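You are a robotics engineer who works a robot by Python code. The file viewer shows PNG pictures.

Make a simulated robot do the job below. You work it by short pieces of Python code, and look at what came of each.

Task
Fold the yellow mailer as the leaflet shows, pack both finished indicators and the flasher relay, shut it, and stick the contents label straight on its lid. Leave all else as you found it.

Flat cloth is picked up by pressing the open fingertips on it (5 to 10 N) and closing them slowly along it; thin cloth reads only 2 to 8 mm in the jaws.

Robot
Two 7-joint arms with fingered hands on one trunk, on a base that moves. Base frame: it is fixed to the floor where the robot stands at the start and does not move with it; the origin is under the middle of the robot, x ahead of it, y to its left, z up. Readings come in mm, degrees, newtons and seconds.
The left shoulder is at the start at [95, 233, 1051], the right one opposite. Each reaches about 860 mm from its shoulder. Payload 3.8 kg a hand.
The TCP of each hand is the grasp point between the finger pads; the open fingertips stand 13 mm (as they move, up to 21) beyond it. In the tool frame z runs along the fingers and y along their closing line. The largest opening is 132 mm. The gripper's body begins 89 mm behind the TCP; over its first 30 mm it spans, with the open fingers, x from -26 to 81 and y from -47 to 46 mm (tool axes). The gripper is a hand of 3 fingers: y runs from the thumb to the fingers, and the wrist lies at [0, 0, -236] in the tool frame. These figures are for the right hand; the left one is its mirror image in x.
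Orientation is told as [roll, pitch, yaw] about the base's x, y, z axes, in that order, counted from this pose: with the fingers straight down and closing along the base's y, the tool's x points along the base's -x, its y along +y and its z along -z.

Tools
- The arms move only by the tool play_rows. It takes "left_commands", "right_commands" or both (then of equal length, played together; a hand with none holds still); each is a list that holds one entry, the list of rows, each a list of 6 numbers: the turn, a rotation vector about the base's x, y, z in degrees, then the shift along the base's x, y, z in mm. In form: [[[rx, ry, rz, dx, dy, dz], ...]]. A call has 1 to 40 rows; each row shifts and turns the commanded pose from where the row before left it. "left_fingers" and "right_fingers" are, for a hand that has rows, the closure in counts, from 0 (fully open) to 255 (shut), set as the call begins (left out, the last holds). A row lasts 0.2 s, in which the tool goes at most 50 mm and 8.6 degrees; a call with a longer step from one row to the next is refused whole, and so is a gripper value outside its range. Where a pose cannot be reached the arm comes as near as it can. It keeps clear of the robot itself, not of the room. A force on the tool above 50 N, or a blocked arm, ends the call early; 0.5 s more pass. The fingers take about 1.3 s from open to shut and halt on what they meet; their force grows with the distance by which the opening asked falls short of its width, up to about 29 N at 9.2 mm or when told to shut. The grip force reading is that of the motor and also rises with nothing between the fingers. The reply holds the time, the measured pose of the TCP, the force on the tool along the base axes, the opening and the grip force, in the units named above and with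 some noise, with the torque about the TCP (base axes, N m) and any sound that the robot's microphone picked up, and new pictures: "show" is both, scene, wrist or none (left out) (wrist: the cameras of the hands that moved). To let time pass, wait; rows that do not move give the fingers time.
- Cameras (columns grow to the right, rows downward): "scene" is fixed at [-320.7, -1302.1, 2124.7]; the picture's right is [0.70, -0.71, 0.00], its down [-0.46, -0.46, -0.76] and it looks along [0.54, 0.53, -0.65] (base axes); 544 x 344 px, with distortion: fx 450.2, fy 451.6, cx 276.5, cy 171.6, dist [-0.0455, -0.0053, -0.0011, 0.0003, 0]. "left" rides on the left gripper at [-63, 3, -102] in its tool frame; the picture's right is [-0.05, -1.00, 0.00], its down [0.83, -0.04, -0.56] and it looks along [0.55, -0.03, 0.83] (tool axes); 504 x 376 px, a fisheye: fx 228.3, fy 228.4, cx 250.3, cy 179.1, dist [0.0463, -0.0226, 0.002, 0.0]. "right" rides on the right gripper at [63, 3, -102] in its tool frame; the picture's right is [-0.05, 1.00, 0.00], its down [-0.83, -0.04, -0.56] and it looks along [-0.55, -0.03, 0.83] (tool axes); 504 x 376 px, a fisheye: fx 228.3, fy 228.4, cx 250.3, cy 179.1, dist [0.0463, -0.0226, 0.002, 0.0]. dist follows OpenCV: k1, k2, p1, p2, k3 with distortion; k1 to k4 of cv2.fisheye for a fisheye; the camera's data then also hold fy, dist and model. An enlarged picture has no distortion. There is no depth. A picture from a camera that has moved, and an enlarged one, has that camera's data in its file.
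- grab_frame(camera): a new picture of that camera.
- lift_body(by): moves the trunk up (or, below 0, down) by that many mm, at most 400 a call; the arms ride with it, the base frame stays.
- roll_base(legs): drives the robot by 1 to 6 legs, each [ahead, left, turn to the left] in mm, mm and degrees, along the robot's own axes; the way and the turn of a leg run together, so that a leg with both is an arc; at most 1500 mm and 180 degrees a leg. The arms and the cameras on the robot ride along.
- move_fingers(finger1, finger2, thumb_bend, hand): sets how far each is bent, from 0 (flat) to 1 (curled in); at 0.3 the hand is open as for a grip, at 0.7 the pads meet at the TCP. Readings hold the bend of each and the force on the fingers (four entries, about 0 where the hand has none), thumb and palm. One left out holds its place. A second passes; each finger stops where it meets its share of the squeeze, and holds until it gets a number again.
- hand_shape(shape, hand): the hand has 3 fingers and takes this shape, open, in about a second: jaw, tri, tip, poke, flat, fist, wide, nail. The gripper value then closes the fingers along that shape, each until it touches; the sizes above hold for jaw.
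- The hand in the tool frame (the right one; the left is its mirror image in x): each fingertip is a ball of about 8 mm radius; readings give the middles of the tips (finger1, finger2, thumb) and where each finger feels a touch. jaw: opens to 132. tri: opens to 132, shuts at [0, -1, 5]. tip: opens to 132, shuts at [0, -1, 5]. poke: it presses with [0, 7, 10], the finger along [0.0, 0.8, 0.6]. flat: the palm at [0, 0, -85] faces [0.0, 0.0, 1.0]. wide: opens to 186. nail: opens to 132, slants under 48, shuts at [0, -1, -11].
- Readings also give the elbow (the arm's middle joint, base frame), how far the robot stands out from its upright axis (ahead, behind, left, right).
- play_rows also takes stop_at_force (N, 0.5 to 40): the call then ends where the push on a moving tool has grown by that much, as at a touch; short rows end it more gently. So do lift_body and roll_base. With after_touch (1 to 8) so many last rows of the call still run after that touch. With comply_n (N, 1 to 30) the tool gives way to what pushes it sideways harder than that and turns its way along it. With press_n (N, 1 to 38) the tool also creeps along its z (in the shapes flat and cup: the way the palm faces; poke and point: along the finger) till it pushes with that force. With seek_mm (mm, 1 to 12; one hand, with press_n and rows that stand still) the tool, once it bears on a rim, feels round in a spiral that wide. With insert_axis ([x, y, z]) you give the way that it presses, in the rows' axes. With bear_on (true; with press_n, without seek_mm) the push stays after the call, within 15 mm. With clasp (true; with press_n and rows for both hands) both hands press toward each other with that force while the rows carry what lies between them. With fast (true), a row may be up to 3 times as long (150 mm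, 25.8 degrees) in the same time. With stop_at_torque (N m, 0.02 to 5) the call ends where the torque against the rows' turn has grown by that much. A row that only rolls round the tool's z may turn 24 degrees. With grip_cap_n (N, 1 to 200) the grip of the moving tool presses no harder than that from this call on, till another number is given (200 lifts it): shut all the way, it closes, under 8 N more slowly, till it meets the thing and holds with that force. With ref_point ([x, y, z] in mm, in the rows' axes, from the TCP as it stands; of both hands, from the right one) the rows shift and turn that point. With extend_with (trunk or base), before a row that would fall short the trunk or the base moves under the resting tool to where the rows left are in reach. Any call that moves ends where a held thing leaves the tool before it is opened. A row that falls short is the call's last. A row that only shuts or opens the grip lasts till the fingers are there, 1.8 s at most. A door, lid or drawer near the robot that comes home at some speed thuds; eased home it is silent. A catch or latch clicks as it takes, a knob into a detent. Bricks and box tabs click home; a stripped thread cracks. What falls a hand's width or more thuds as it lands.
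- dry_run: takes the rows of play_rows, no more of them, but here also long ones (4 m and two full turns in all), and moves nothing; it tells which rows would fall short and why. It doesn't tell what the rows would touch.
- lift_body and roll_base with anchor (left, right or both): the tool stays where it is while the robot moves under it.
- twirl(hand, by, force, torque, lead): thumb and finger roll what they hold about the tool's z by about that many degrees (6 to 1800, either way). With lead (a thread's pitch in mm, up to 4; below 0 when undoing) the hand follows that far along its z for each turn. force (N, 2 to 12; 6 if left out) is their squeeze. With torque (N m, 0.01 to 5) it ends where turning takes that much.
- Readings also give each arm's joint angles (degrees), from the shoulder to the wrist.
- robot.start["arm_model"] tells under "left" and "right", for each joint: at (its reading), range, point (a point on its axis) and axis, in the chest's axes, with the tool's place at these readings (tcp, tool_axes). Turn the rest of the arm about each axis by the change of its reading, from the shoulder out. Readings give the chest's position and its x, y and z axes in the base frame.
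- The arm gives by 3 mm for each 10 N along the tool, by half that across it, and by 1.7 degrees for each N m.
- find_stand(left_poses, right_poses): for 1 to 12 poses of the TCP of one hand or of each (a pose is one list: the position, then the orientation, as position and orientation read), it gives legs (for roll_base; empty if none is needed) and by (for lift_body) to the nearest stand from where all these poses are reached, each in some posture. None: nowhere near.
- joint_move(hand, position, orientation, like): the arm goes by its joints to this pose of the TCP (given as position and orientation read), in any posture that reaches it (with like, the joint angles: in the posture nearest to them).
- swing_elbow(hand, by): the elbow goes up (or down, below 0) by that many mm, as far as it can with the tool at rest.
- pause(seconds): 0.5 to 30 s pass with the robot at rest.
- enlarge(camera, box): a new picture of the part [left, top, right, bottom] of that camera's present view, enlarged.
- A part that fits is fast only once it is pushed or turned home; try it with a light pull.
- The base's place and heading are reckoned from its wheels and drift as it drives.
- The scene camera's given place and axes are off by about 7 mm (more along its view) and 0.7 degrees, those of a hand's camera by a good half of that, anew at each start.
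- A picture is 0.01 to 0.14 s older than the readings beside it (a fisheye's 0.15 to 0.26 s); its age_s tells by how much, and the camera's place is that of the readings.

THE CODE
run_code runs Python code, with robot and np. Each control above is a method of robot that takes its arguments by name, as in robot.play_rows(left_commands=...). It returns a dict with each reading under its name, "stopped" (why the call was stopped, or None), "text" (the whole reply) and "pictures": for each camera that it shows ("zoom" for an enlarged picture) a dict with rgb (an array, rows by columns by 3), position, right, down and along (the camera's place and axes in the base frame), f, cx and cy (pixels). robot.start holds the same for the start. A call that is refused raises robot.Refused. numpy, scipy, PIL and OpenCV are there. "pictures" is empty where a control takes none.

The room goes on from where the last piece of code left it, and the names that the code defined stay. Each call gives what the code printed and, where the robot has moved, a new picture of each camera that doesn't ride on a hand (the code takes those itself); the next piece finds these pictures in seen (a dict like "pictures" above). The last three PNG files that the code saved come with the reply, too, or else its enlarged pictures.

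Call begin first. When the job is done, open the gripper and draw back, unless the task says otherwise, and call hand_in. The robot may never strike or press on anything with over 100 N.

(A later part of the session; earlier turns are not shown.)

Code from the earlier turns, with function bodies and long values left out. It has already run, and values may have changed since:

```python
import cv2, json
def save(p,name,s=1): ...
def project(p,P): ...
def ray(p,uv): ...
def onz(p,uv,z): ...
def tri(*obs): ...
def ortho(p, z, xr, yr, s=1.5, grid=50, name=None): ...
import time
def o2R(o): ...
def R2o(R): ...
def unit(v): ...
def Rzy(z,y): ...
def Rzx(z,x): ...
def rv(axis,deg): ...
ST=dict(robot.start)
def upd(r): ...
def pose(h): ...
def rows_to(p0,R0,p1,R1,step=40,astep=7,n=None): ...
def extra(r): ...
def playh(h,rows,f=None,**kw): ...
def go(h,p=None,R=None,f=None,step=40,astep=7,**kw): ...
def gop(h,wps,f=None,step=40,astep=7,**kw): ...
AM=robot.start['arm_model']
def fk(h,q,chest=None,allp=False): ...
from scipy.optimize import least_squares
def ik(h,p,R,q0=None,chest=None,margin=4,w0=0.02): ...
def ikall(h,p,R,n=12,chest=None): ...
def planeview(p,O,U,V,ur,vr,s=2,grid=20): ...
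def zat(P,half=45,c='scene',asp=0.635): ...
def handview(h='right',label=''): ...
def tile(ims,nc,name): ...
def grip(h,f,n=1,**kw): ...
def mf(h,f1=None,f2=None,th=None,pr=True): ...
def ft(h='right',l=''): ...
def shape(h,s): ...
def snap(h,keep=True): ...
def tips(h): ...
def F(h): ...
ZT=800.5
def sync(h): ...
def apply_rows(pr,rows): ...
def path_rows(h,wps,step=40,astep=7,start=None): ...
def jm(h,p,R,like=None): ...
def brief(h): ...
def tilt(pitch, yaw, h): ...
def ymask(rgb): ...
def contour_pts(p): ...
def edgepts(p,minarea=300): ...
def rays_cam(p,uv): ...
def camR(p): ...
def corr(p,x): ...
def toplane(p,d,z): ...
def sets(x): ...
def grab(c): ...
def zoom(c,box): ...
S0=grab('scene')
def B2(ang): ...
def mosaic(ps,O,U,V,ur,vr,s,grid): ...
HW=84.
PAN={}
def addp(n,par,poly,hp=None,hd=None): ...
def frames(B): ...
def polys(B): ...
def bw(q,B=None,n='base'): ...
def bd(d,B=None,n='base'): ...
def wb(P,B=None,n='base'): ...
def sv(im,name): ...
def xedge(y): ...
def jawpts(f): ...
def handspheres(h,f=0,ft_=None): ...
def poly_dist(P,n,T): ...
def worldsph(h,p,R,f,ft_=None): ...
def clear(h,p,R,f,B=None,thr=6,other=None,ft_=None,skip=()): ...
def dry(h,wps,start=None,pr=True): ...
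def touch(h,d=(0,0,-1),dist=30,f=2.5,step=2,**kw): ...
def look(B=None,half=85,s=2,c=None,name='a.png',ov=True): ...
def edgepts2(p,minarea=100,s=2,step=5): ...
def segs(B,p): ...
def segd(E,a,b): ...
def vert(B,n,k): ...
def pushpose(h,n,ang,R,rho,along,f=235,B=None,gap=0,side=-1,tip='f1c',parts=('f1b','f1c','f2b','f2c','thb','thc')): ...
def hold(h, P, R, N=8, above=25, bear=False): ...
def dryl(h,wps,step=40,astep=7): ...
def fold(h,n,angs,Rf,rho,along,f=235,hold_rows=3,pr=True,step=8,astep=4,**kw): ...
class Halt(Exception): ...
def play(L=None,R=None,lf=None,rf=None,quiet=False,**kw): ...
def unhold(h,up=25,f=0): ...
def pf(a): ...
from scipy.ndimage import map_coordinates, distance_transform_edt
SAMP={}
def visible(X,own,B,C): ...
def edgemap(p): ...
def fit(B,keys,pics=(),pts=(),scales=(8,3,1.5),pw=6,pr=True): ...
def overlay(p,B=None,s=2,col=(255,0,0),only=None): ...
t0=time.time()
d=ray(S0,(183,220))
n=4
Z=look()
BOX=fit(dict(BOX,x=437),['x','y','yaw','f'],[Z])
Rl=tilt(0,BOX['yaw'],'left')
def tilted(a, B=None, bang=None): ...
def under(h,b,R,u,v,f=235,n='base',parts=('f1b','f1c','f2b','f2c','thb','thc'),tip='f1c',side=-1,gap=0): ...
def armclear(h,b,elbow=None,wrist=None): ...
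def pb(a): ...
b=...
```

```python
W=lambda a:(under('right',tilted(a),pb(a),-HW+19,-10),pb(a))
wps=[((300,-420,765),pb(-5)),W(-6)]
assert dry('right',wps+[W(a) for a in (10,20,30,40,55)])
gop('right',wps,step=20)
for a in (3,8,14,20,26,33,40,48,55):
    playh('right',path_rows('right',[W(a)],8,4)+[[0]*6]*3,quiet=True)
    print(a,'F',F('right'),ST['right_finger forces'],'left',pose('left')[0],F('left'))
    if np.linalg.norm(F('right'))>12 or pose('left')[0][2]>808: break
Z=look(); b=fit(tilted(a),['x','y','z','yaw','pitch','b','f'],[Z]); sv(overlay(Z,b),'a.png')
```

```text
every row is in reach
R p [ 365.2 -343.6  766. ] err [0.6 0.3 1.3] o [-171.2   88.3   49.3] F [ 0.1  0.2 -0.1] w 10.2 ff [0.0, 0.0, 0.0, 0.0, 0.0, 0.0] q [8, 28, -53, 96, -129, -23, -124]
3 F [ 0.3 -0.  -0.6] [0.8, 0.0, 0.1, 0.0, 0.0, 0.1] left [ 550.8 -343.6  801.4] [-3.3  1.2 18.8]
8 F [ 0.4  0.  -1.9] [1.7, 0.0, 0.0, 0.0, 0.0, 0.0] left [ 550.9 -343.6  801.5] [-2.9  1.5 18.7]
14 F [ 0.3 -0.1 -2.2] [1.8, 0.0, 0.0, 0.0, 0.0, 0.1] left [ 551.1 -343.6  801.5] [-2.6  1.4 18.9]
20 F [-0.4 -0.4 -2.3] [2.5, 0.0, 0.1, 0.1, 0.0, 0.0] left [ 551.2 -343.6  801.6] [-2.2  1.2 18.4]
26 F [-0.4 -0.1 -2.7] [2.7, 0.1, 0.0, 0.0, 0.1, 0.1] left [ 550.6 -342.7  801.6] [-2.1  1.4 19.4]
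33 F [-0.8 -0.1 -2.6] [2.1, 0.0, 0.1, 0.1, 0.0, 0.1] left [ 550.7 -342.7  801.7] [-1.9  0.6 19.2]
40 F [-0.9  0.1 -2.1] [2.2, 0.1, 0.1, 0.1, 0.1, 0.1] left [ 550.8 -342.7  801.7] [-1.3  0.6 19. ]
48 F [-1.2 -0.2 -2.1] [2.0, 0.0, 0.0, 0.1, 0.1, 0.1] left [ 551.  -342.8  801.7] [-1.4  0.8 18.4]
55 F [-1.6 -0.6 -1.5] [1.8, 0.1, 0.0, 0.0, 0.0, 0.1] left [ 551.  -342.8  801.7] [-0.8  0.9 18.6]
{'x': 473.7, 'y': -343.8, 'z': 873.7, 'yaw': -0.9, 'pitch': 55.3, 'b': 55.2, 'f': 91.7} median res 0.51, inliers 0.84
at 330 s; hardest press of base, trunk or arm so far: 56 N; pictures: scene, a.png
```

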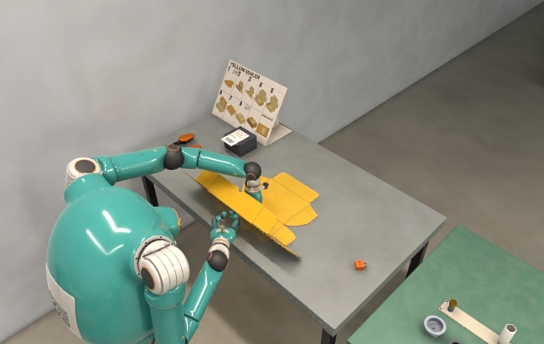

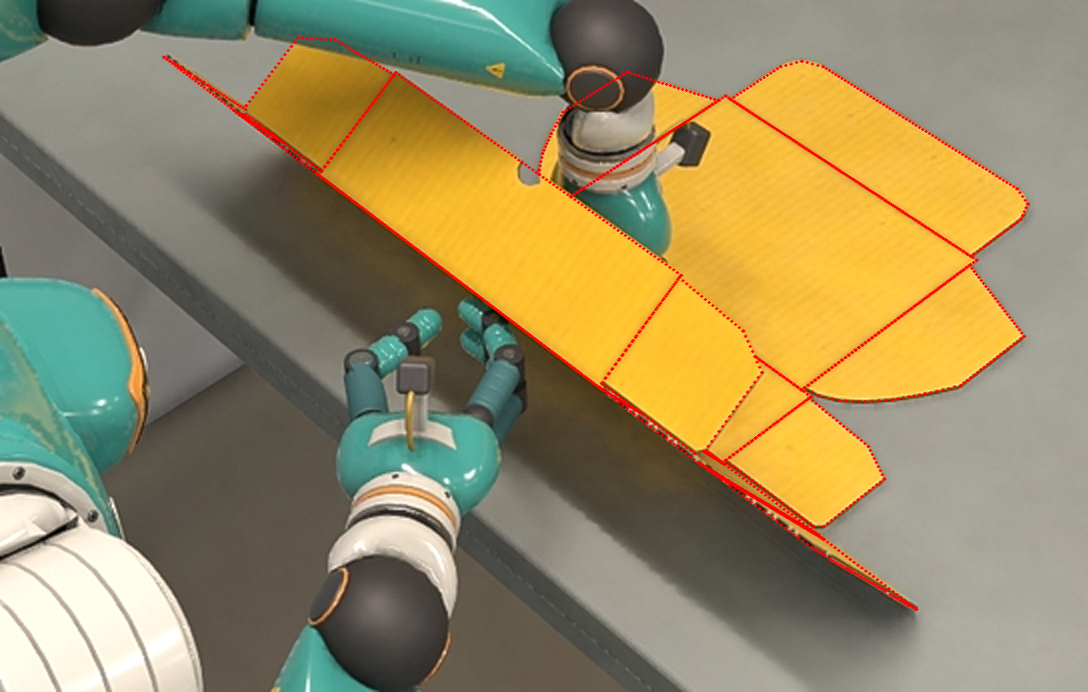

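```python
gop('right',[W(61)],step=8,astep=4)
gop('right',[W(a) for a in (50,40,30,20,10,0,-6)],step=10,astep=4)
Z=look(); b=fit(tilted(25),['x','y','z','yaw','pitch','b','f'],[Z],scales=(15,6,3,1.5)); sv(overlay(Z,b),'a.png')
```

```text
R p [ 429.5 -347.9  915.3] err [ 1.9 -2.   0.9] o [  -4.3   84.9 -144.4] F [-2.2  1.1 -1.6] w 10.1 ff [2.1, 0.1, 0.0, 0.0, 0.1, 0.1] q [-1, 1, -19, 123, -141, 35, -128]
R p [ 367.2 -344.2  767.4] err [ 2.6 -0.3  2.7] o [-176.5   88.1   43.7] F [ 0.  -0.9 -0.3] w 11.0 ff [0.1, 0.0, 0.0, 0.0, 0.1, 0.0] q [9, 28, -55, 96, -124, -25, -128]
{'x': 448.1, 'y': -342.0, 'z': 841.7, 'yaw': -0.9, 'pitch': 27.4, 'b': 27.2, 'f': 88.6} median res 0.58, inliers 0.95
at 336 s; hardest press of base, trunk or arm so far: 56 N; pictures: scene, a.png
```

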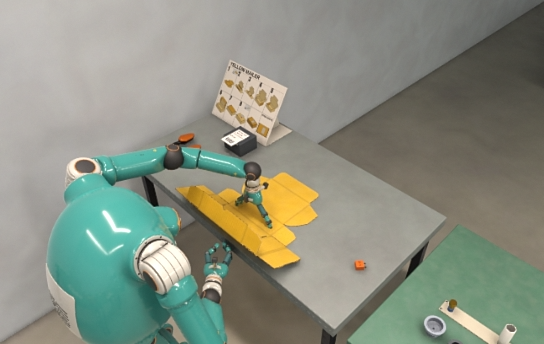

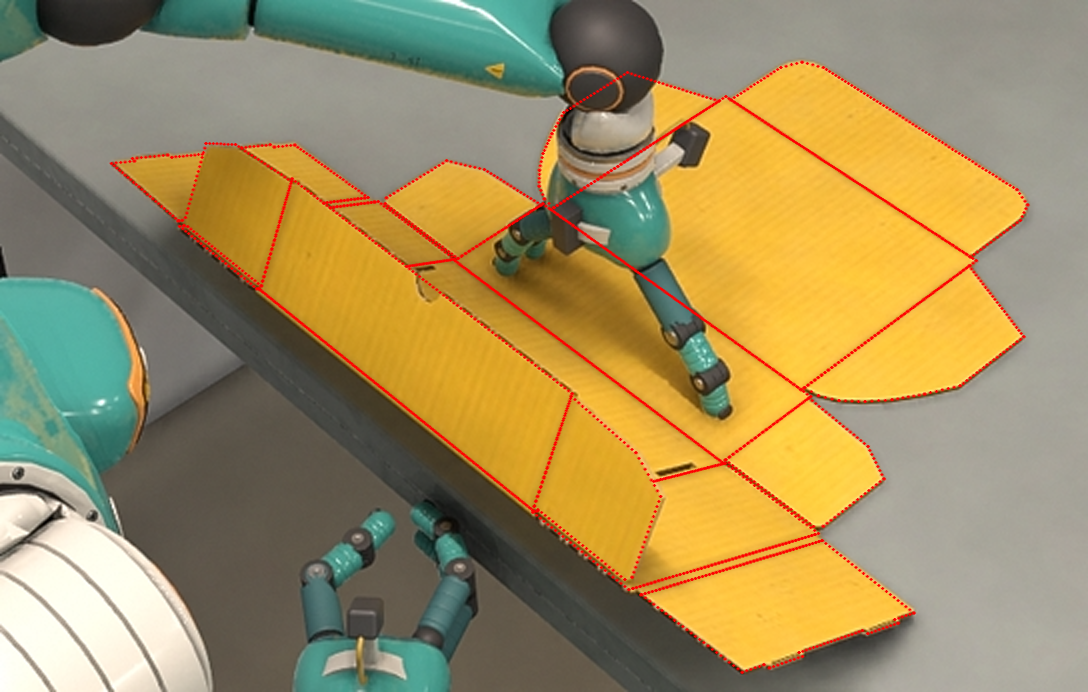

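```python
BT=b
wps=[((300,-520,770),pb(0)),((320,-720,800),tilt(85,50,'right')),((400,-760,900),tilt(75,70,'right'))]
if dry('right',wps): gop('right',wps,step=30)
playh('left',[[0,0,0,0,0,2]]*4,f=0,quiet=True)
playh('left',[[0,0,0,-1,0,6]]*12)
Z=look(); b=fit(BT,['x','y','z','yaw','pitch','b','f'],[Z],scales=(15,6,3,1.5)); sv(overlay(Z,b),'a.png')
```

```text
every row is in reach
R p [ 401.8 -760.7  901.9] err [ 1.8 -0.7  1.9] o [  -1.8   74.6 -111.4] F [ 0.4 -0.3 -0.4] w 11.0 ff [0.1, 0.1, 0.1, 0.0, 0.0, 0.0] q [48, 88, -86, 72, -165, -75, -43]
L p [ 538.  -342.4  872.7] err [ 0.1  1.  -8.6] o [-0.2  0.2 -1.3] F [0.1 1.1 0.4] w 186.2 ff [0.1, 0.0, 0.1, 0.1, 0.1, 0.1] q [90, 23, -76, 62, -95, 83, -34]
{'x': 448.4, 'y': -341.5, 'z': 841.5, 'yaw': -1.0, 'pitch': 27.2, 'b': 26.9, 'f': 87.9} median res 0.67, inliers 0.94
at 344 s; hardest press of base, trunk or arm so far: 56 N; pictures: scene, a.png
```

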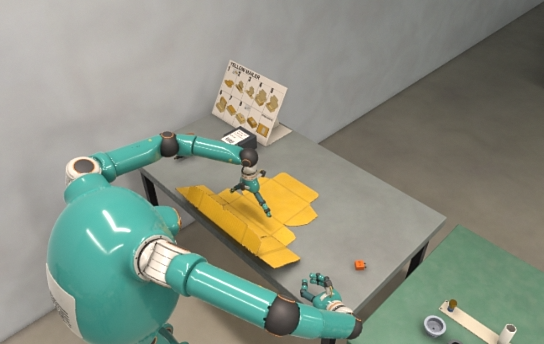

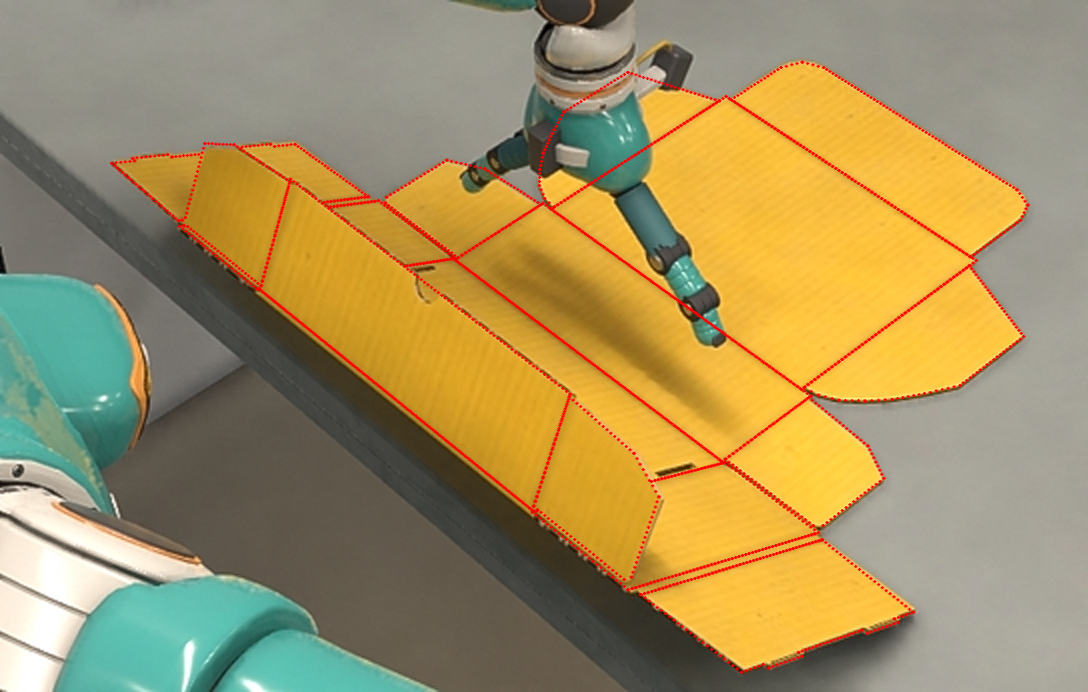

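```python
go('right',(430,-760,1040),tilt(75,70,'right'))
for q in ikall('right',(450,-740,1020),tilt(70,80,'right'),10): print(q)
```

```text
R p [ 432.5 -762.3 1042.5] err [ 2.5 -2.3  2.5] o [  -2.1   74.6 -111.7] F [0.2 1.  0.6] w 11.0 ff [0.0, 0.0, 0.0, 0.0, 0.1, 0.1] q [83, 99, -110, 79, -165, -77, -30]
[  29.2   61.1    8.1   68.8  -54.7   99.1 -168. ]
[ 59.9  90.2 -72.9  70.3  -3.4  81.3 160.5]
[ 56.   89.7 -66.9  70.2  -5.6  81.5 162.1]
[ 28.7  65.1   2.3  68.8 130.9 -95.7   9.3]
[  29.2   61.1    8.1   68.8  -54.7   99.1 -168. ]
[ 29.   61.7   7.3  68.9 126.  -98.6  11.7]
[  33.2   49.3   24.7   69.2  108.5 -111.    18.3]
[  30.6   55.6   15.8   69.   -62.5  104.3 -164.8]
at 345 s; hardest press of base, trunk or arm so far: 56 N; pictures: scene
```

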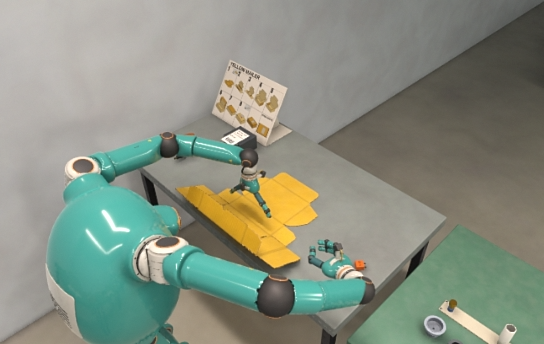

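```python
go('left',(530,-342,900),quiet=True)
r=upd(robot.lift_body(by=-100,anchor='both')); extra(r); sync('left'); sync('right'); brief('left'); brief('right'); print(ST['chest position'],ST['chest axes'],ST['stands out'])
def lidpush(a,rho=140,v=-103,B=None,tw=6):
    b=dict(B or BOX); b['b']=a; N=bd((0,0,1),b,'l'); z=bd((0,1,0),b,'l')*np.cos(np.radians(tw))+N*np.sin(np.radians(tw))
    R=Rzx(z,N); return under('right',b,R,HW+rho,v,n='l'),R,b
def track(h,poses,n=14):
    res=[]
    for q in ikall(h,*poses[0],n):
        qs=[];err=0
        for p,R in poses:
            q,e,a=ik(h,np.array(p,float),R,q0=q,w0=0.01); qs.append(q); err=max(err,e+a)
        qs=np.array(qs); rg=np.array(AM[h]['range']); mg=np.minimum(qs-rg[:,0],rg[:,1]-qs).min()
        res.append((round(err,1),round(mg),qs))
    res.sort(key=lambda r:(r[0]>2,-r[1]))
    for r in res[:6]: print(r[0],r[1],np.round(r[2][0]),np.round(r[2][-1]),fk(h,r[2][0],allp=True)[2][3])
    return res
PS=[]
for a in (22,27,45,60,90,110,128):
    p,R,b=lidpush(a); PS.append((p,R)); print(a,p,clear('right',p,R,235,b))
res=track('right',PS)
```

```text
>> right hand out of reach, approached as far as the arm can: row 1
L p [ 530.8 -340.6  890.5] err [0. 0. 0.] o [-0.1  0.2 -1.3] F [-0.6  0.4 -0.7] w 186.2 ff [0.1, 0.1, 0.0, 0.0, 0.0, 0.0] q [96, 30, -73, 73, -94, 88, -28]
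R p [ 433.2 -761.7 1041.8] err [0. 0. 0.] o [  -1.8   74.7 -111.3] F [-0.2  0.8  0.1] w 11.0 ff [0.0, 0.0, 0.1, 0.0, 0.1, 0.0] q [115, 104, -137, 82, -164, -77, -30]
[6.7, -347.6, 1157.9] [[0.9688, -0.0052, -0.2478], [0.0054, 1.0, 0.0], [0.2478, -0.0014, 0.9688]] [618.0, 280.0, 327.0, 678.0]
22 [ 647.6 -450.4  830.2] l/f1b:0.6 l/f1c:0 wR/f1a:3.1 wR/f1b:1.1 wR/f1c:1.8 table/lamp:-27 table/palm:-16.9 table/tha:-1 table/thb:0 table/wrist:-39.1
27 [ 644.6 -450.4  841.2] l/f1b:0.6 l/f1c:-0 wR/f1a:3.1 wR/f1b:1.1 wR/f1c:1.8 table/lamp:-14.2 table/palm:-7.2 table/wrist:-27.2
45 [ 626.3 -450.1  877.8] l/f1b:0.6 l/f1c:0 wR/f1a:3.1 wR/f1b:1.1 wR/f1c:1.8
60 [ 603.  -449.7  902.7] l/f1b:0.6 l/f1c:0 wR/f1a:3.1 wR/f1b:1.1 wR/f1c:1.8
90 [ 541.4 -448.6  930.7] l/f1b:0.6 l/f1c:-0 wR/f1a:3.1 wR/f1b:1.1 wR/f1c:1.8
110 [ 496.  -447.8  930.2] l/f1b:0.6 l/f1c:-0 wR/f1a:3.1 wR/f1b:1.1 wR/f1c:1.8
128 [ 457.4 -447.2  916.5] l/f1b:0.6 l/f1c:0 wR/f1a:3.1 wR/f1b:1.1 wR/f1c:1.8
at 348 s; hardest press of base, trunk or arm so far: 56 N; pictures: scene
```

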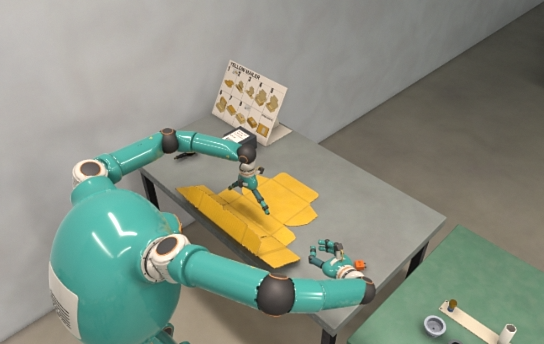

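```python
Rr=tilt(65,65,'right'); Pp=np.array((480,-740,1040.))
for q in ikall('right',Pp,Rr,8): print(q)
jm('right',Pp,Rr,[29,65,2,80,120,-85,0])
r=upd(robot.lift_body(by=-80,anchor='both')); extra(r); sync('left'); sync('right'); brief('left'); brief('right'); print(ST['chest position'],ST['chest axes'],ST['stands out'],ST['trunk travel left (down, up)'])
PS=[]
for a in (22,27,45,60,90,110,128):
    p,R,b=lidpush(a,rho=np.interp(a,[27,50],[175,135]),tw=np.interp(a,[27,50],[-2,3])); PS.append((p,R)); print(a,p,clear('right',p,R,235,b))
res=track('right',PS)
```

```text
[  23.2   68.5   16.2   85.5  -56.1   81.6 -152.1]
[ 83.4 104.7 -90.9  87.7   0.3  61.4 168. ]
[-35.5 137.1  -1.6  81.1  42.6  72.9 142.2]
[ 25.6  63.2  20.9  85.7 117.5 -86.8  31.1]
[  19.2   88.    -3.3   85.3  -30.1   67.1 -168. ]
[ 27.2  60.1  23.6  85.8 113.8 -90.   32.6]
[ 126.2   43.2  140.1   86.5  -93.3 -111.   -61.3]
[ -35.7  132.6    4.1   81.1 -144.   -69.9  -33.8]
R p [ 480.6 -741.1 1040.9] err [47.4 20.6 -0.9] o [  -0.1   65.  -114.9] F [ 0.5  0.2 -0.6] w 11.0 ff [0.1, 0.0, 0.0, 0.1, 0.1, 0.0] q [20, 78, 8, 85, 136, -74, 21]
L p [ 530.3 -341.1  891.9] err [0. 0. 0.] o [-0.2  0.2 -1.3] F [-0.1 -0.9 -0.2] w 186.2 ff [0.0, 0.0, 0.0, 0.1, 0.0, 0.0] q [112, 38, -65, 85, -90, 98, -20]
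R p [ 480.4 -739.7 1040.4] err [0. 0. 0.] o [   0.    64.9 -114.8] F [ 0.3 -0.1 -0.7] w 11.0 ff [0.1, 0.0, 0.1, 0.0, 0.1, 0.0] q [15, 86, 33, 90, 142, -76, 30]
[40.5, -347.7, 1073.1] [[0.8909, -0.0048, -0.4542], [0.0054, 1.0, 0.0], [0.4542, -0.0025, 0.8909]] [618.0, 280.0, 345.0, 642.0] [-371.0, 111.0]
22 [ 680.2 -452.7  842.8] l/f1b:0.1 l/f1c:0.7 wR/f1a:-3.3 wR/f1b:-1 wR/f1c:1.3 table/lamp:2.6 table/wrist:4
27 [ 676.  -452.6  856.6] l/f1b:0.1 l/f1c:0.7 wR/f1a:-3.3 wR/f1b:-1 wR/f1c:1.3
45 [ 628.8 -451.   880.5] l/f1b:-0 l/f1c:0.1 wR/f1a:0.1 wR/f1b:0.2 wR/f1c:1.1
60 [ 600.3 -450.3  898.5] l/f1b:0.1 l/f1c:-0 wR/f1a:0.8 wR/f1b:0.3 wR/f1c:1.2
90 [ 541.2 -449.2  925.7] l/f1b:0.1 l/f1c:-0 wR/f1a:0.8 wR/f1b:0.3 wR/f1c:1.2
110 [ 497.5 -448.5  925.5] l/f1b:0.1 l/f1c:0 wR/f1a:0.8 wR/f1b:0.3 wR/f1c:1.2
128 [ 460.4 -447.9  912.5] l/f1b:0.1 l/f1c:0 wR/f1a:0.8 wR/f1b:0.3 wR/f1c:1.2
at 358 s; hardest press of base, trunk or arm so far: 56 N; pictures: scene
```

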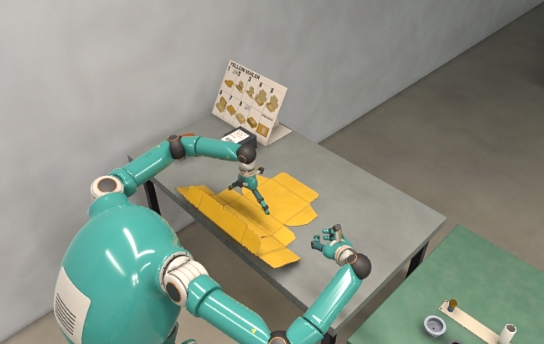

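```python
r=upd(robot.roll_base(legs=[[60,0,0]],anchor='both')); extra(r); sync('left'); sync('right'); brief('left'); brief('right'); print(ST['robot x, y, heading'],ST['chest position'])
res=track('right',PS)
Lp=snap('left',False); Lp=Lp
Z=look(); b=fit(BT,['x','y','z','yaw','pitch','b','f'],[Z]); sv(overlay(Lp,b),'b.png')
b2=fit(b,['x','y','yaw'],[Lp])
```

```text
L p [ 532.1 -340.9  890.6] err [0. 0. 0.] o [-0.2  0.2 -1.3] F [0.1 1.1 1.1] w 186.2 ff [0.1, 0.1, 0.0, 0.0, 0.1, 0.1] q [111, 41, -64, 99, -89, 99, -8]
R p [ 482.2 -740.6 1040.1] err [0. 0. 0.] o [  -0.1   64.9 -114.9] F [0.  0.8 0. ] w 11.0 ff [0.0, 0.1, 0.0, 0.1, 0.1, 0.0] q [4, 77, 50, 100, 137, -81, 36]
[62.5, -346.3, -0.4] [103.5, -348.8, 1071.9]
0.0 27 [ 81.  52. -66.  54.  -4.  70. 137.] [ 40.  72. -27. 117. -22.  46.  49.] [ 400.9 -751.7  957.2]
0.0 26 [ 82.  52. -68.  54.  -2.  70. 136.] [ 42.  74. -29. 118. -19.  45.  46.] [ 402.6 -751.8  961.2]
0.0 26 [ 83.  52. -70.  54.  -1.  70. 136.] [ 42.  75. -31. 118. -18.  45.  45.] [ 403.4 -751.8  963.2]
0.0 17 [ 67.  24.  10.  53. 102. -92. -17.] [ 37.  13.  21. 117. 103. -98. -89.] [ 375.1 -662.   852.6]
0.0 13 [ 67.  21.  16.  53.  97. -95. -16.] [  39.    9.   24.  117.  101. -102.  -88.] [ 376.5 -649.5  850.2]
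0.0 4 [  74.    9.   48.   53.   65. -111.  -19.] [  43.    1.   31.  118.   96. -111.  -86.] [ 392.7 -584.9  859.4]
{'x': 446.9, 'y': -343.1, 'z': 843.9, 'yaw': -0.9, 'pitch': 27.3, 'b': 26.8, 'f': 90.1} median res 0.65, inliers 0.97
{'x': 447.4, 'y': -343.5, 'yaw': -0.8} median res 0.85, inliers 0.88
at 361 s; hardest press of base, trunk or arm so far: 56 N; pictures: scene, a.png, b.png
```

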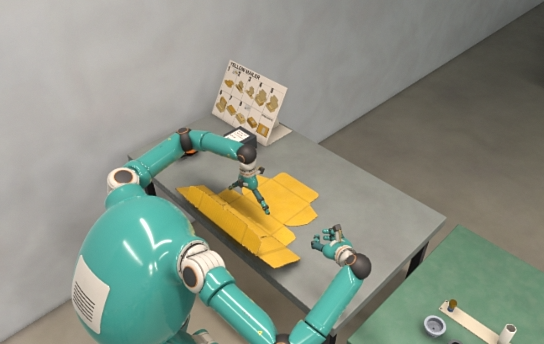

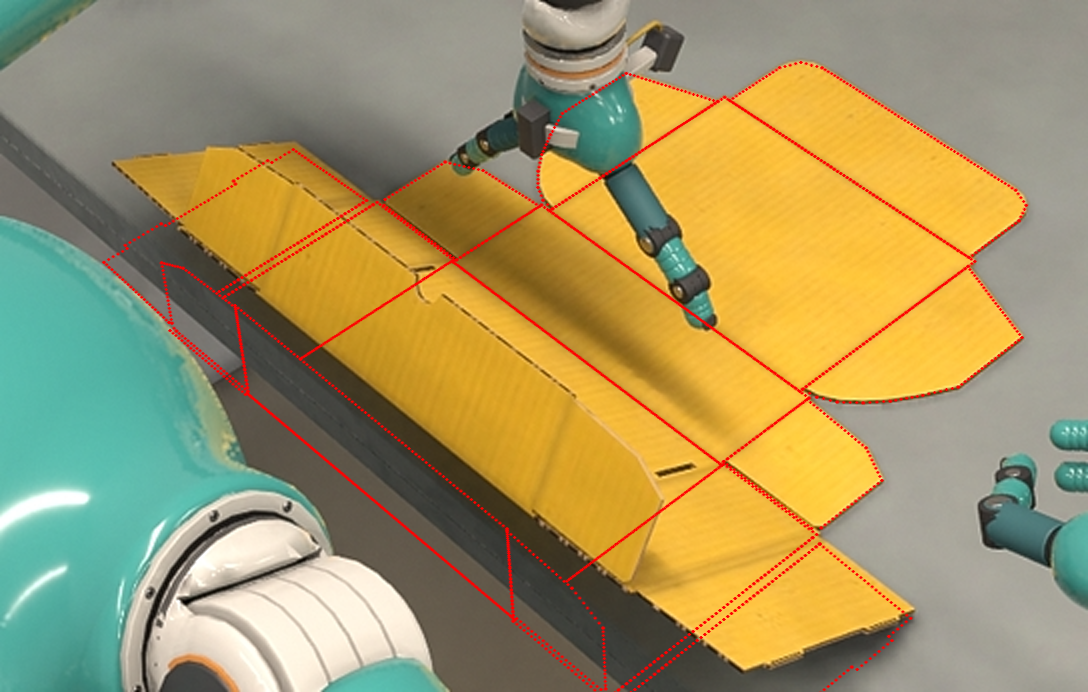

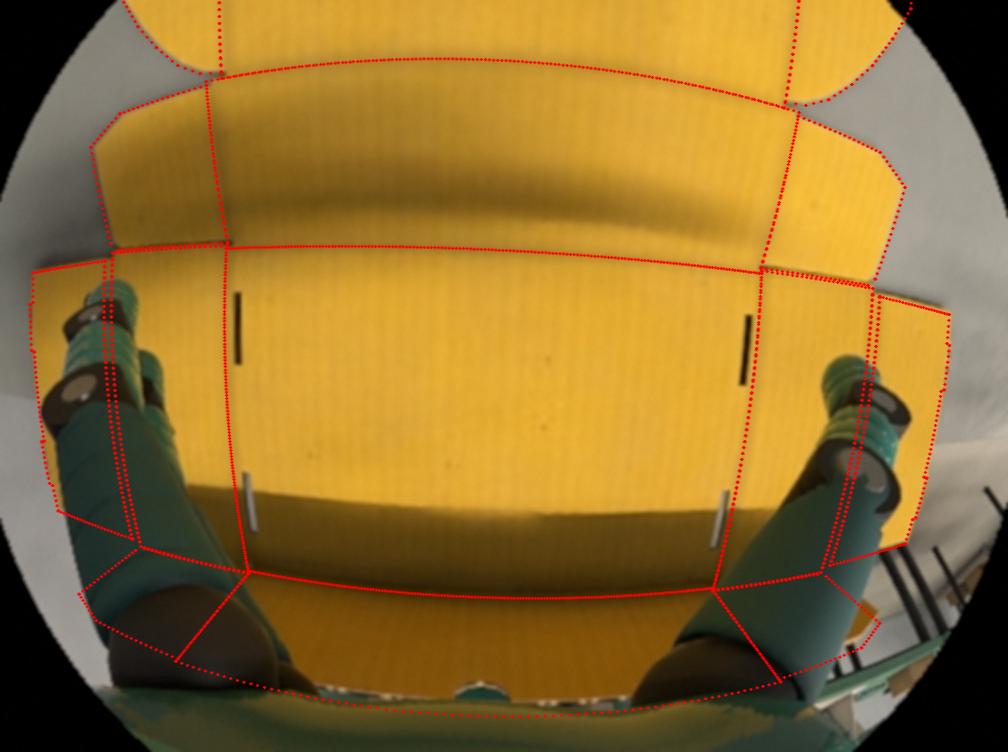

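```python
BT=b
c=bw((HW,0,0),BT); BOX.update(yaw=-0.9,pitch=0,z=ZT+1.5,b=27,f=90.5); d=c-bw((HW,0,0)); BOX['x']+=d[0]; BOX['y']+=d[1]; print(BOX['x'],BOX['y'])
grip('left',25,quiet=True)
def presspose(h,b,u,v,R,gap=0):
    Rn,tn=frames(b)['base']; N=Rn[:,2]; T=np.array(ST[h+'_fingertips'])@R.T
    c=Rn@np.array([u,v,0.])+tn; p=c-T.mean(0)+(T.mean(0)-(T[:2].mean(0)+T[2])/2)
    return p+N*(gap+9-((T+p-c)@N).min())
wl=[]
for a in (30,27,20,13,6,2):
    bb=tilted(a,bang=27); R=tilt(np.interp(a,[0,27],[0,-6]),-0.9,'left'); p=presspose('left',bb,34,0,R); wl.append((p,R))
    print(a,p,clear('left',p,R,-70,bb,thr=12))
assert dry('left',[(wl[0][0]+(8,0,25),wl[0][1])]+wl)
gop('left',[(wl[0][0]+(8,0,25),wl[0][1])],quiet=True); gop('left',wl,step=5,astep=2)
touch('left',dist=8,quiet=True); playh('left',[[0]*6]*5,press_n=10,bear_on=True)
Z=look(); BOX=fit(dict(BOX,b=28),['x','y','yaw','b','f','l'],[Z],scales=(15,6,3,1.5)); sv(overlay(Z),'a.png')
```

```text
437.51887040303495 -342.962460603158
30 [ 484.8 -343.2  833.6] base/f1c:11.2 base/f2c:1.4 base/thc:7.2
27 [ 482.6 -343.1  831.1] base/f1c:10 base/f2c:1.4 base/thc:6.6
20 [ 478.5 -343.1  825.1] base/f1c:7.8 base/f2c:1.4 base/thc:5.6
13 [ 475.2 -343.   818.5] base/f1c:5.6 base/f2c:1.4 base/thc:4.5
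6 [ 472.9 -343.   811.6] base/f1c:3.3 base/f2c:1.3 base/thc:3.3 table/f1c:9.7 table/f2c:10.3 table/thc:11
2 [ 472.  -343.   807.8] base/f1c:2.3 base/f2c:1.7 base/thc:3 table/f1c:6.1 table/f2c:6.3 table/thc:7.2
every row is in reach
L p [ 472.6 -342.9  808.7] err [0.6 0.1 0.9] o [-0.1  0.4 -1. ] F [-0.5  0.3  0.3] w 167.6 ff [0.0, 0.0, 0.1, 0.0, 0.0, 0.1] q [103, 40, -69, 112, -97, 93, 3]
L p [ 473.3 -344.5  802.9] err [0. 0. 0.] o [ 0.   0.3 -0.9] F [0.1 0.8 8.1] w 168.8 ff [3.2, 2.4, 0.0, 0.1, 4.5, 0.1] q [102, 39, -70, 111, -98, 93, 3]
{'x': 437.2, 'y': -341.4, 'yaw': -0.9, 'b': 22.8, 'f': 91.8, 'l': 1.1} median res 0.64, inliers 0.90
at 370 s; hardest press of base, trunk or arm so far: 56 N; pictures: scene, a.png
```

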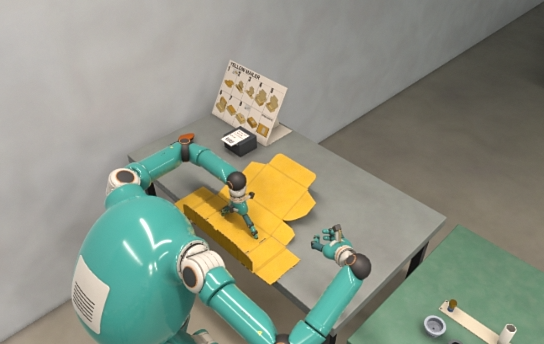

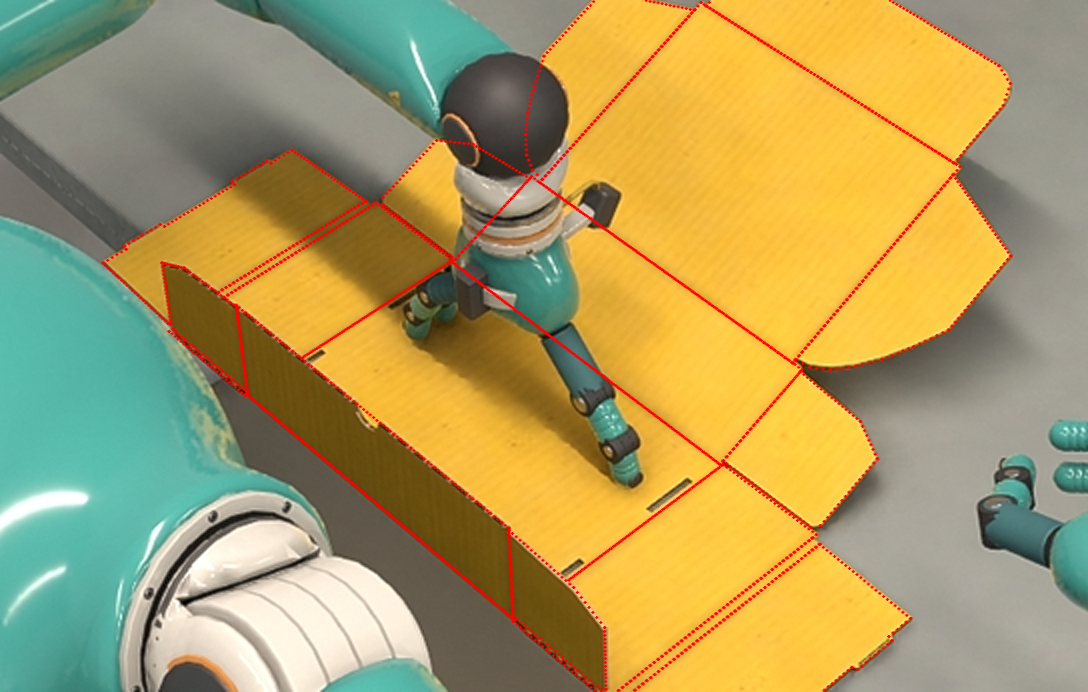

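```python
def LP(a): return lidpush(a,rho=np.interp(a,[23,55],[205,135]),tw=np.interp(a,[23,50],[-3,3]))
PS=[]
for a in (19,23,30,45,60,90,100):
    p,R,b=LP(a); PS.append((p,R)); print(a,p,clear('right',p,R,235,b))
p,R,_=LP(19); ins=[(p-R[:,2]*d,R) for d in (110,60,0)]
for p,R in ins: print(p,clear('right',p,R,235,thr=15))
res=track('right',ins+PS)
playh('left',[[0,0,0,0,0,1.5]]*8,f=0)
Z=look(); b=fit(BOX,['x','y','z','pitch','yaw','b'],[Z])
```

```text
19 [ 709.7 -453.4  846.6] l/f1b:0.1 l/f1c:0.7 wR/f1a:2.4 wR/f1b:-0.7 wR/f1c:1.4
23 [ 706.1 -453.3  859.7] l/f1b:0.1 l/f1c:0.7 wR/f1a:2.4 wR/f1b:-0.7 wR/f1c:1.4
30 [ 684.4 -452.6  874.4] l/f1b:0.1 l/f1c:0.6 wR/f1a:-2.7 wR/f1b:-0.7 wR/f1c:1.2
45 [ 637.  -451.2  891.4] l/f1b:0 l/f1c:0.1 wR/f1a:0.1 wR/f1b:0.2 wR/f1c:1.1
60 [ 599.2 -450.4  899.6] l/f1b:0.1 l/f1c:-0 wR/f1a:0.8 wR/f1b:0.3 wR/f1c:1.2
90 [ 539.7 -449.4  926.4] l/f1b:0.1 l/f1c:-0 wR/f1a:0.8 wR/f1b:0.3 wR/f1c:1.2
100 [ 517.8 -449.1  928. ] l/f1b:0.1 l/f1c:0 wR/f1a:0.8 wR/f1b:0.3 wR/f1c:1.2
[ 706.  -563.2  852. ] table/lamp:13.2
[ 707.7 -513.3  849.5] wR/f1b:12.3 wR/f1c:11.7 table/lamp:10.8 table/wrist:14.6
[ 709.7 -453.4  846.6] l/f1b:14.8 l/f1c:14.8 wR/f1a:13.1 wR/f1b:14.4 table/lamp:7.8 table/wrist:11.7
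L p [ 472.1 -342.9  809.5] err [-1.2  1.6 -5.4] o [ 0.   0.5 -0.9] F [ 1.  -0.2 -0.1] w 184.1 ff [0.0, 0.0, 0.1, 0.0, 0.1, 0.0] q [103, 40, -69, 111, -97, 93, 3]
{'x': 436.6, 'y': -343.9, 'z': 819.8, 'pitch': 9.4, 'yaw': -0.9, 'b': 22.2} median res 0.60, inliers 0.92
at 372 s; hardest press of base, trunk or arm so far: 56 N; pictures: scene, a.png
```

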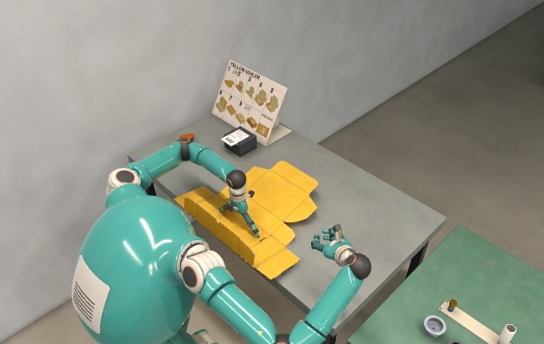

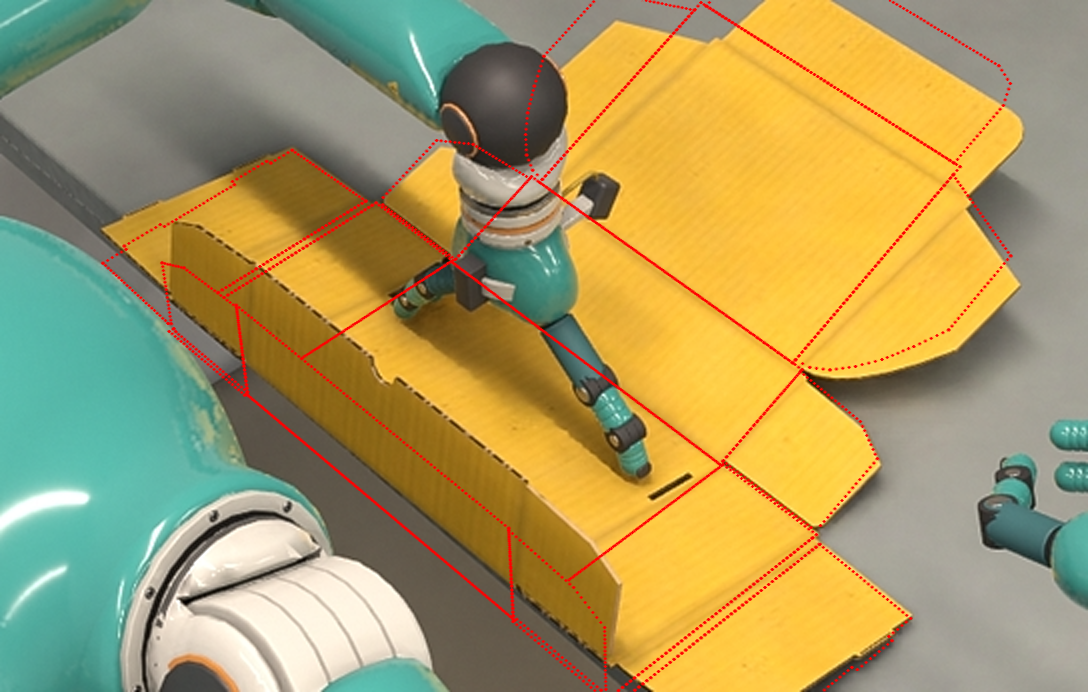

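```python
grip('left',25,quiet=True)
go('left',(473,-343.5,806),step=2,quiet=True); touch('left',dist=8,quiet=True); playh('left',[[0]*6]*5,press_n=12,bear_on=True)
Z=look(); BOX=fit(BOX,['x','y','yaw','b','l'],[Z])
OBS={'relay':(np.array([648,-803,815.]),30)}
def obsclear(h,p,R,q):
    P,r,nm=worldsph(h,p,R,235); e=fk(h,q,allp=True)[2][3]; w=p-236*R[:,2]
    P=np.r_[P,w+(e-w)*np.linspace(0,1,15)[:,None]]; r=np.r_[r,np.linspace(46,60,15)]
    o={k:round(float((np.linalg.norm(P-c,axis=1)-r).min()-rr)) for k,(c,rr) in OBS.items()}
    on=P[-15:,0]>xedge(P[-15:,1])-r[-15:]
    o['arm-table']=round(float((P[-15:,2]-r[-15:]-ZT)[on].min())) if on.any() else 999
    return o
def HR(heading,down,roll): return rv((0,0,1),heading)@rv((0,1,0),down)@rv((1,0,0),-roll)@Rzx((1,0,0),(0,0,1))
print(HR(89,3,19)-LP(19)[1])
ins=[((640,-640,950),HR(65,22,10)),((690,-570,852),HR(72,15,15)),((702,-510,846),HR(80,8,19)),((708,-455,845),HR(86,4,19))]
ins=[(np.array(p,float),R) for p,R in ins]
res=track('right',ins+PS[1:])
for (p,R),q in zip(ins+PS[1:],res[0][2]): print(p,q,clear('right',p,R,235,thr=12) if p[2]<855 else '',obsclear('right',p,R,q))
```

```text
L p [ 472.4 -343.1  803.1] err [0. 0. 0.] o [ 0.   0.2 -0.9] F [ 0.4 -0.4  9.7] w 168.4 ff [3.4, 3.4, 0.0, 0.1, 5.2, 0.1] q [102, 39, -70, 111, -98, 93, 3]
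{'x': 437.1, 'y': -341.5, 'yaw': -0.9, 'b': 22.9, 'l': 0.9} median res 0.60, inliers 0.90
[[ 0.  0. -0.]
 [-0.  0.  0.]
 [ 0. -0. -0.]]
0.0 24 [ 49.  55.  15.  89. 106. -80.  30.] [ 45.  22.  16. 105. 108. -91. -66.] [ 282.3 -826.9  900.3]
0.0 23 [ 49.  54.  16.  89. 105. -81.  30.] [ 45.  21.  16. 105. 107. -92. -66.] [ 284.  -823.8  897.3]
0.0 20 [ 50.  84. -18.  89. 144. -55.  11.] [ 42.  45.  -4. 105. 128. -68. -78.] [ 252.5 -888.  1027.6]
0.0 18 [ 51.  47.  23.  90.  98. -89.  31.] [ 46.  16.  21. 105. 103. -97. -64.] [ 299.3 -796.9  876.6]
0.0 11 [ 56.  40.  30.  90.  89. -98.  32.] [  49.   10.   26.  105.   99. -104.  -63.] [ 320.  -761.5  860. ]
0.0 4 [ 85.  97. -71.  91.  -6.  48. 168.] [ 55.  72. -37. 106. -15.  51.  72.] [ 261.9 -883.1 1115.8]
[ 640. -640.  950.] [ 48.5  55.2  15.2  89.4 106.1 -80.3  29.6]  {'relay': 122, 'arm-table': 72}
[ 690. -570.  852.] [ 56.2  40.5   7.2  69.8 103.8 -80.1   3.5]  {'relay': 27, 'arm-table': 0}
[ 702. -510.  846.] [ 64.2  33.4   5.1  56.5 106.1 -85.  -10.4] wR/f1b:11.2 {'relay': 14, 'arm-table': 5}
[ 708. -455.  845.] [ 71.4  28.1   3.1  44.9 106.8 -88.2 -17.2] wR/f1a:10.6 table/lamp:8.4 {'relay': 48, 'arm-table': 15}
[ 706.1 -453.3  859.7] [ 72.9  28.1   3.5  43.8 107.5 -90.4 -22. ]  {'relay': 53, 'arm-table': 25}
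[ 684.4 -452.6  874.4] [ 67.6  27.8   5.3  55.2 108.6 -89.4 -22.9]  {'relay': 55, 'arm-table': 4}
[ 637.  -451.2  891.4] [ 59.7  26.3   8.3  70.7 110.2 -89.5 -30.4]  {'relay': 60, 'arm-table': -28}
[ 599.2 -450.4  899.6] [ 54.3  25.   10.3  81.5 110.  -89.9 -40. ]  {'relay': 71, 'arm-table': -41}
[ 539.7 -449.4  926.4] [ 47.4  22.9  14.3  99.6 108.3 -90.4 -58.6]  {'relay': 114, 'arm-table': -38}
[ 517.8 -449.1  928. ] [ 44.6  21.7  15.5 105.  107.7 -90.9 -65.9]  {'relay': 129, 'arm-table': -32}
at 377 s; hardest press of base, trunk or arm so far: 56 N; pictures: scene, a.png
```

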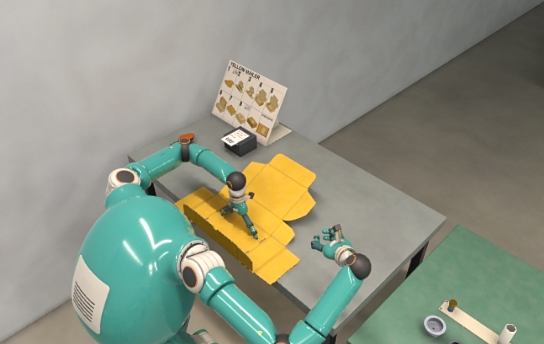

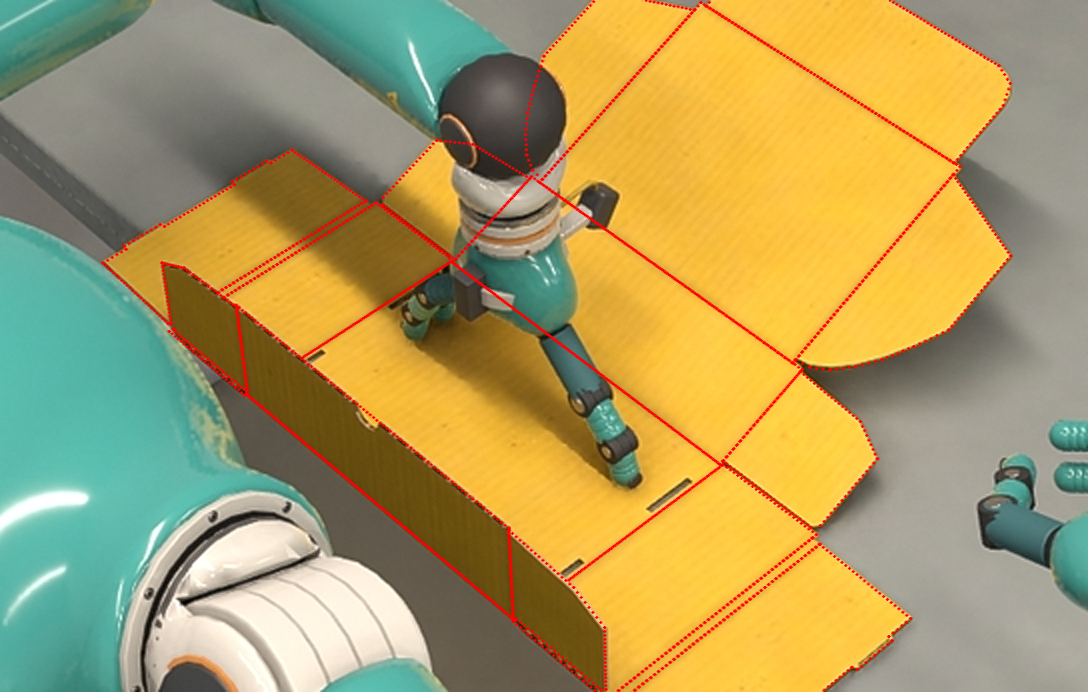

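```python
Pp=np.array((560,-700,1030.)); Rr=HR(65,22,30)
q,e,a=ik('right',Pp,Rr,q0=[85,97,-71,91,-6,48,150]); print(q,e,a)
jm('right',Pp,Rr,q); print(ST['right_elbow'])
ins=[((640,-640,940),HR(65,22,28)),((688,-575,860),HR(72,16,22)),((702,-510,846),HR(80,8,19)),((708,-455,845),HR(86,4,19))]
ins=[(np.array(p,float),R) for p,R in ins]
dry('right',ins+PS[1:])
go('right',*ins[0]); print(ST['right_elbow'],obsclear('right',*pose('right'),ST['right_joint angles']))
q=ST['right_joint angles']
for p,R in ins[1:]+PS[1:]:
    q,e,a=ik('right',p,R,q0=q); print(q,round(e+a),obsclear('right',p,R,q))
```

```text
[ 86.5 115.8 -71.3  97.8   0.1  58.9 148.4] 0.0021986791805526837 0.00035364771680586744
R p [ 558.9 -699.9 1031.1] err [76.7 40.7 -9. ] o [ 51.4  53.2 -57.9] F [-0.1  0.  -0.1] w 11.0 ff [0.0, 0.1, 0.0, 0.0, 0.0, 0.0] q [84, 116, -70, 98, 1, 58, 148]
[170.9, -890.4, 1176.9]
every row is in reach
R p [ 639.  -638.4  938.2] err [-1.   1.6 -1.8] o [ 49.4  54.7 -59.9] F [-0.1  0.   0.3] w 11.0 ff [0.1, 0.0, 0.1, 0.0, 0.1, 0.0] q [82, 96, -70, 91, -6, 47, 149]
[262.3, -884.7, 1109.6] {'relay': 112, 'arm-table': 180}
[ 80.6  74.7 -70.2  72.3  -4.1  53.1 144.1] 0 {'relay': 39, 'arm-table': 79}
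[ 82.   60.  -69.3  57.4  -2.3  63.6 142. ] 0 {'relay': 15, 'arm-table': 32}
[ 85.3  49.1 -69.7  45.6  -2.6  71.2 141. ] 0 {'relay': 46, 'arm-table': 15}
[ 86.1  48.6 -68.6  44.5  -3.2  73.9 137.1] 0 {'relay': 52, 'arm-table': 25}
[ 83.1  53.8 -65.8  56.   -3.1  69.2 130.7] 0 {'relay': 53, 'arm-table': 33}
[ 76.6  60.2 -59.9  71.6  -3.9  64.4 116.3] 0 {'relay': 59, 'arm-table': 39}
[ 71.1  64.4 -54.9  82.4  -6.   60.5 102.9] 0 {'relay': 71, 'arm-table': 47}
[ 60.8  71.4 -43.8 100.4 -11.1  52.7  79.3] 0 {'relay': 114, 'arm-table': 80}
[ 56.3  73.  -39.9 105.7 -12.8  50.4  70.6] 0 {'relay': 129, 'arm-table': 84}
at 382 s; hardest press of base, trunk or arm so far: 56 N; pictures: scene
```

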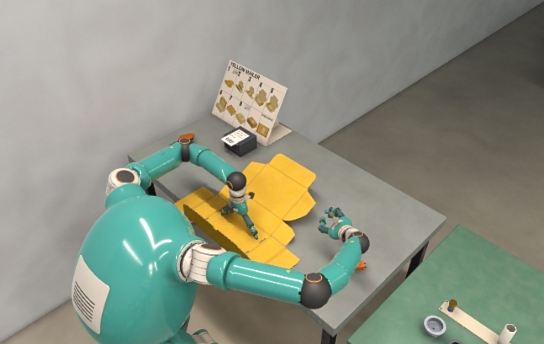

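```python
go('right',*ins[1],step=20)
go('right',*ins[2],step=12,astep=3)
go('right',*ins[3],step=10,astep=3)
gop('right',[LP(24)[:2]],step=4,astep=2)
playh('right',[[0]*6]*3); Z=look(); b=fit(BOX,['x','y','yaw','b','l','wR'],[Z]); print(ST['right_elbow'])
```

```text
R p [ 689.2 -573.2  860.8] err [1.2 1.8 0.8] o [ 52.7  62.9 -52. ] F [0.8 0.8 0. ] w 11.0 ff [0.0, 0.0, 0.1, 0.0, 0.1, 0.0] q [80, 75, -70, 72, -4, 53, 144]
R p [ 703.  -510.3  845.9] err [ 1.  -0.3 -0.1] o [ 67.1  69.5 -31.8] F [-1.  -0.3  0.2] w 11.0 ff [0.1, 0.1, 0.0, 0.0, 0.1, 0.1] q [82, 60, -69, 58, -2, 63, 142]
R p [ 707.1 -453.4  844.7] err [-0.9  1.6 -0.3] o [ 78.5  70.5 -14.7] F [-0.3  0.1 -1. ] w 11.0 ff [0.0, 0.0, 0.0, 0.1, 0.1, 0.0] q [85, 49, -69, 46, -3, 71, 141]
R p [ 702.1 -454.5  861.4] err [-1.  -1.2 -0.3] o [84.1 65.1 -7.5] F [ 0.8  0.7 -0.1] w 11.0 ff [0.2, 0.0, 0.0, 0.1, 0.0, 0.1] q [85, 50, -67, 47, -4, 73, 137]
R p [ 702.  -454.5  861.3] err [-1.1 -1.2 -0.4] o [84.1 65.1 -7.5] F [-0.1 -0.1 -0.2] w 11.0 ff [0.1, 0.0, 0.0, 0.1, 0.1, 0.0] q [85, 50, -67, 47, -4, 73, 137]
{'x': 437.1, 'y': -341.2, 'yaw': -0.9, 'b': 24.5, 'l': 0.9, 'wR': -0.5} median res 0.59, inliers 0.87
[417.7, -735.8, 967.9]
at 390 s; hardest press of base, trunk or arm so far: 56 N; pictures: scene, a.png
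```

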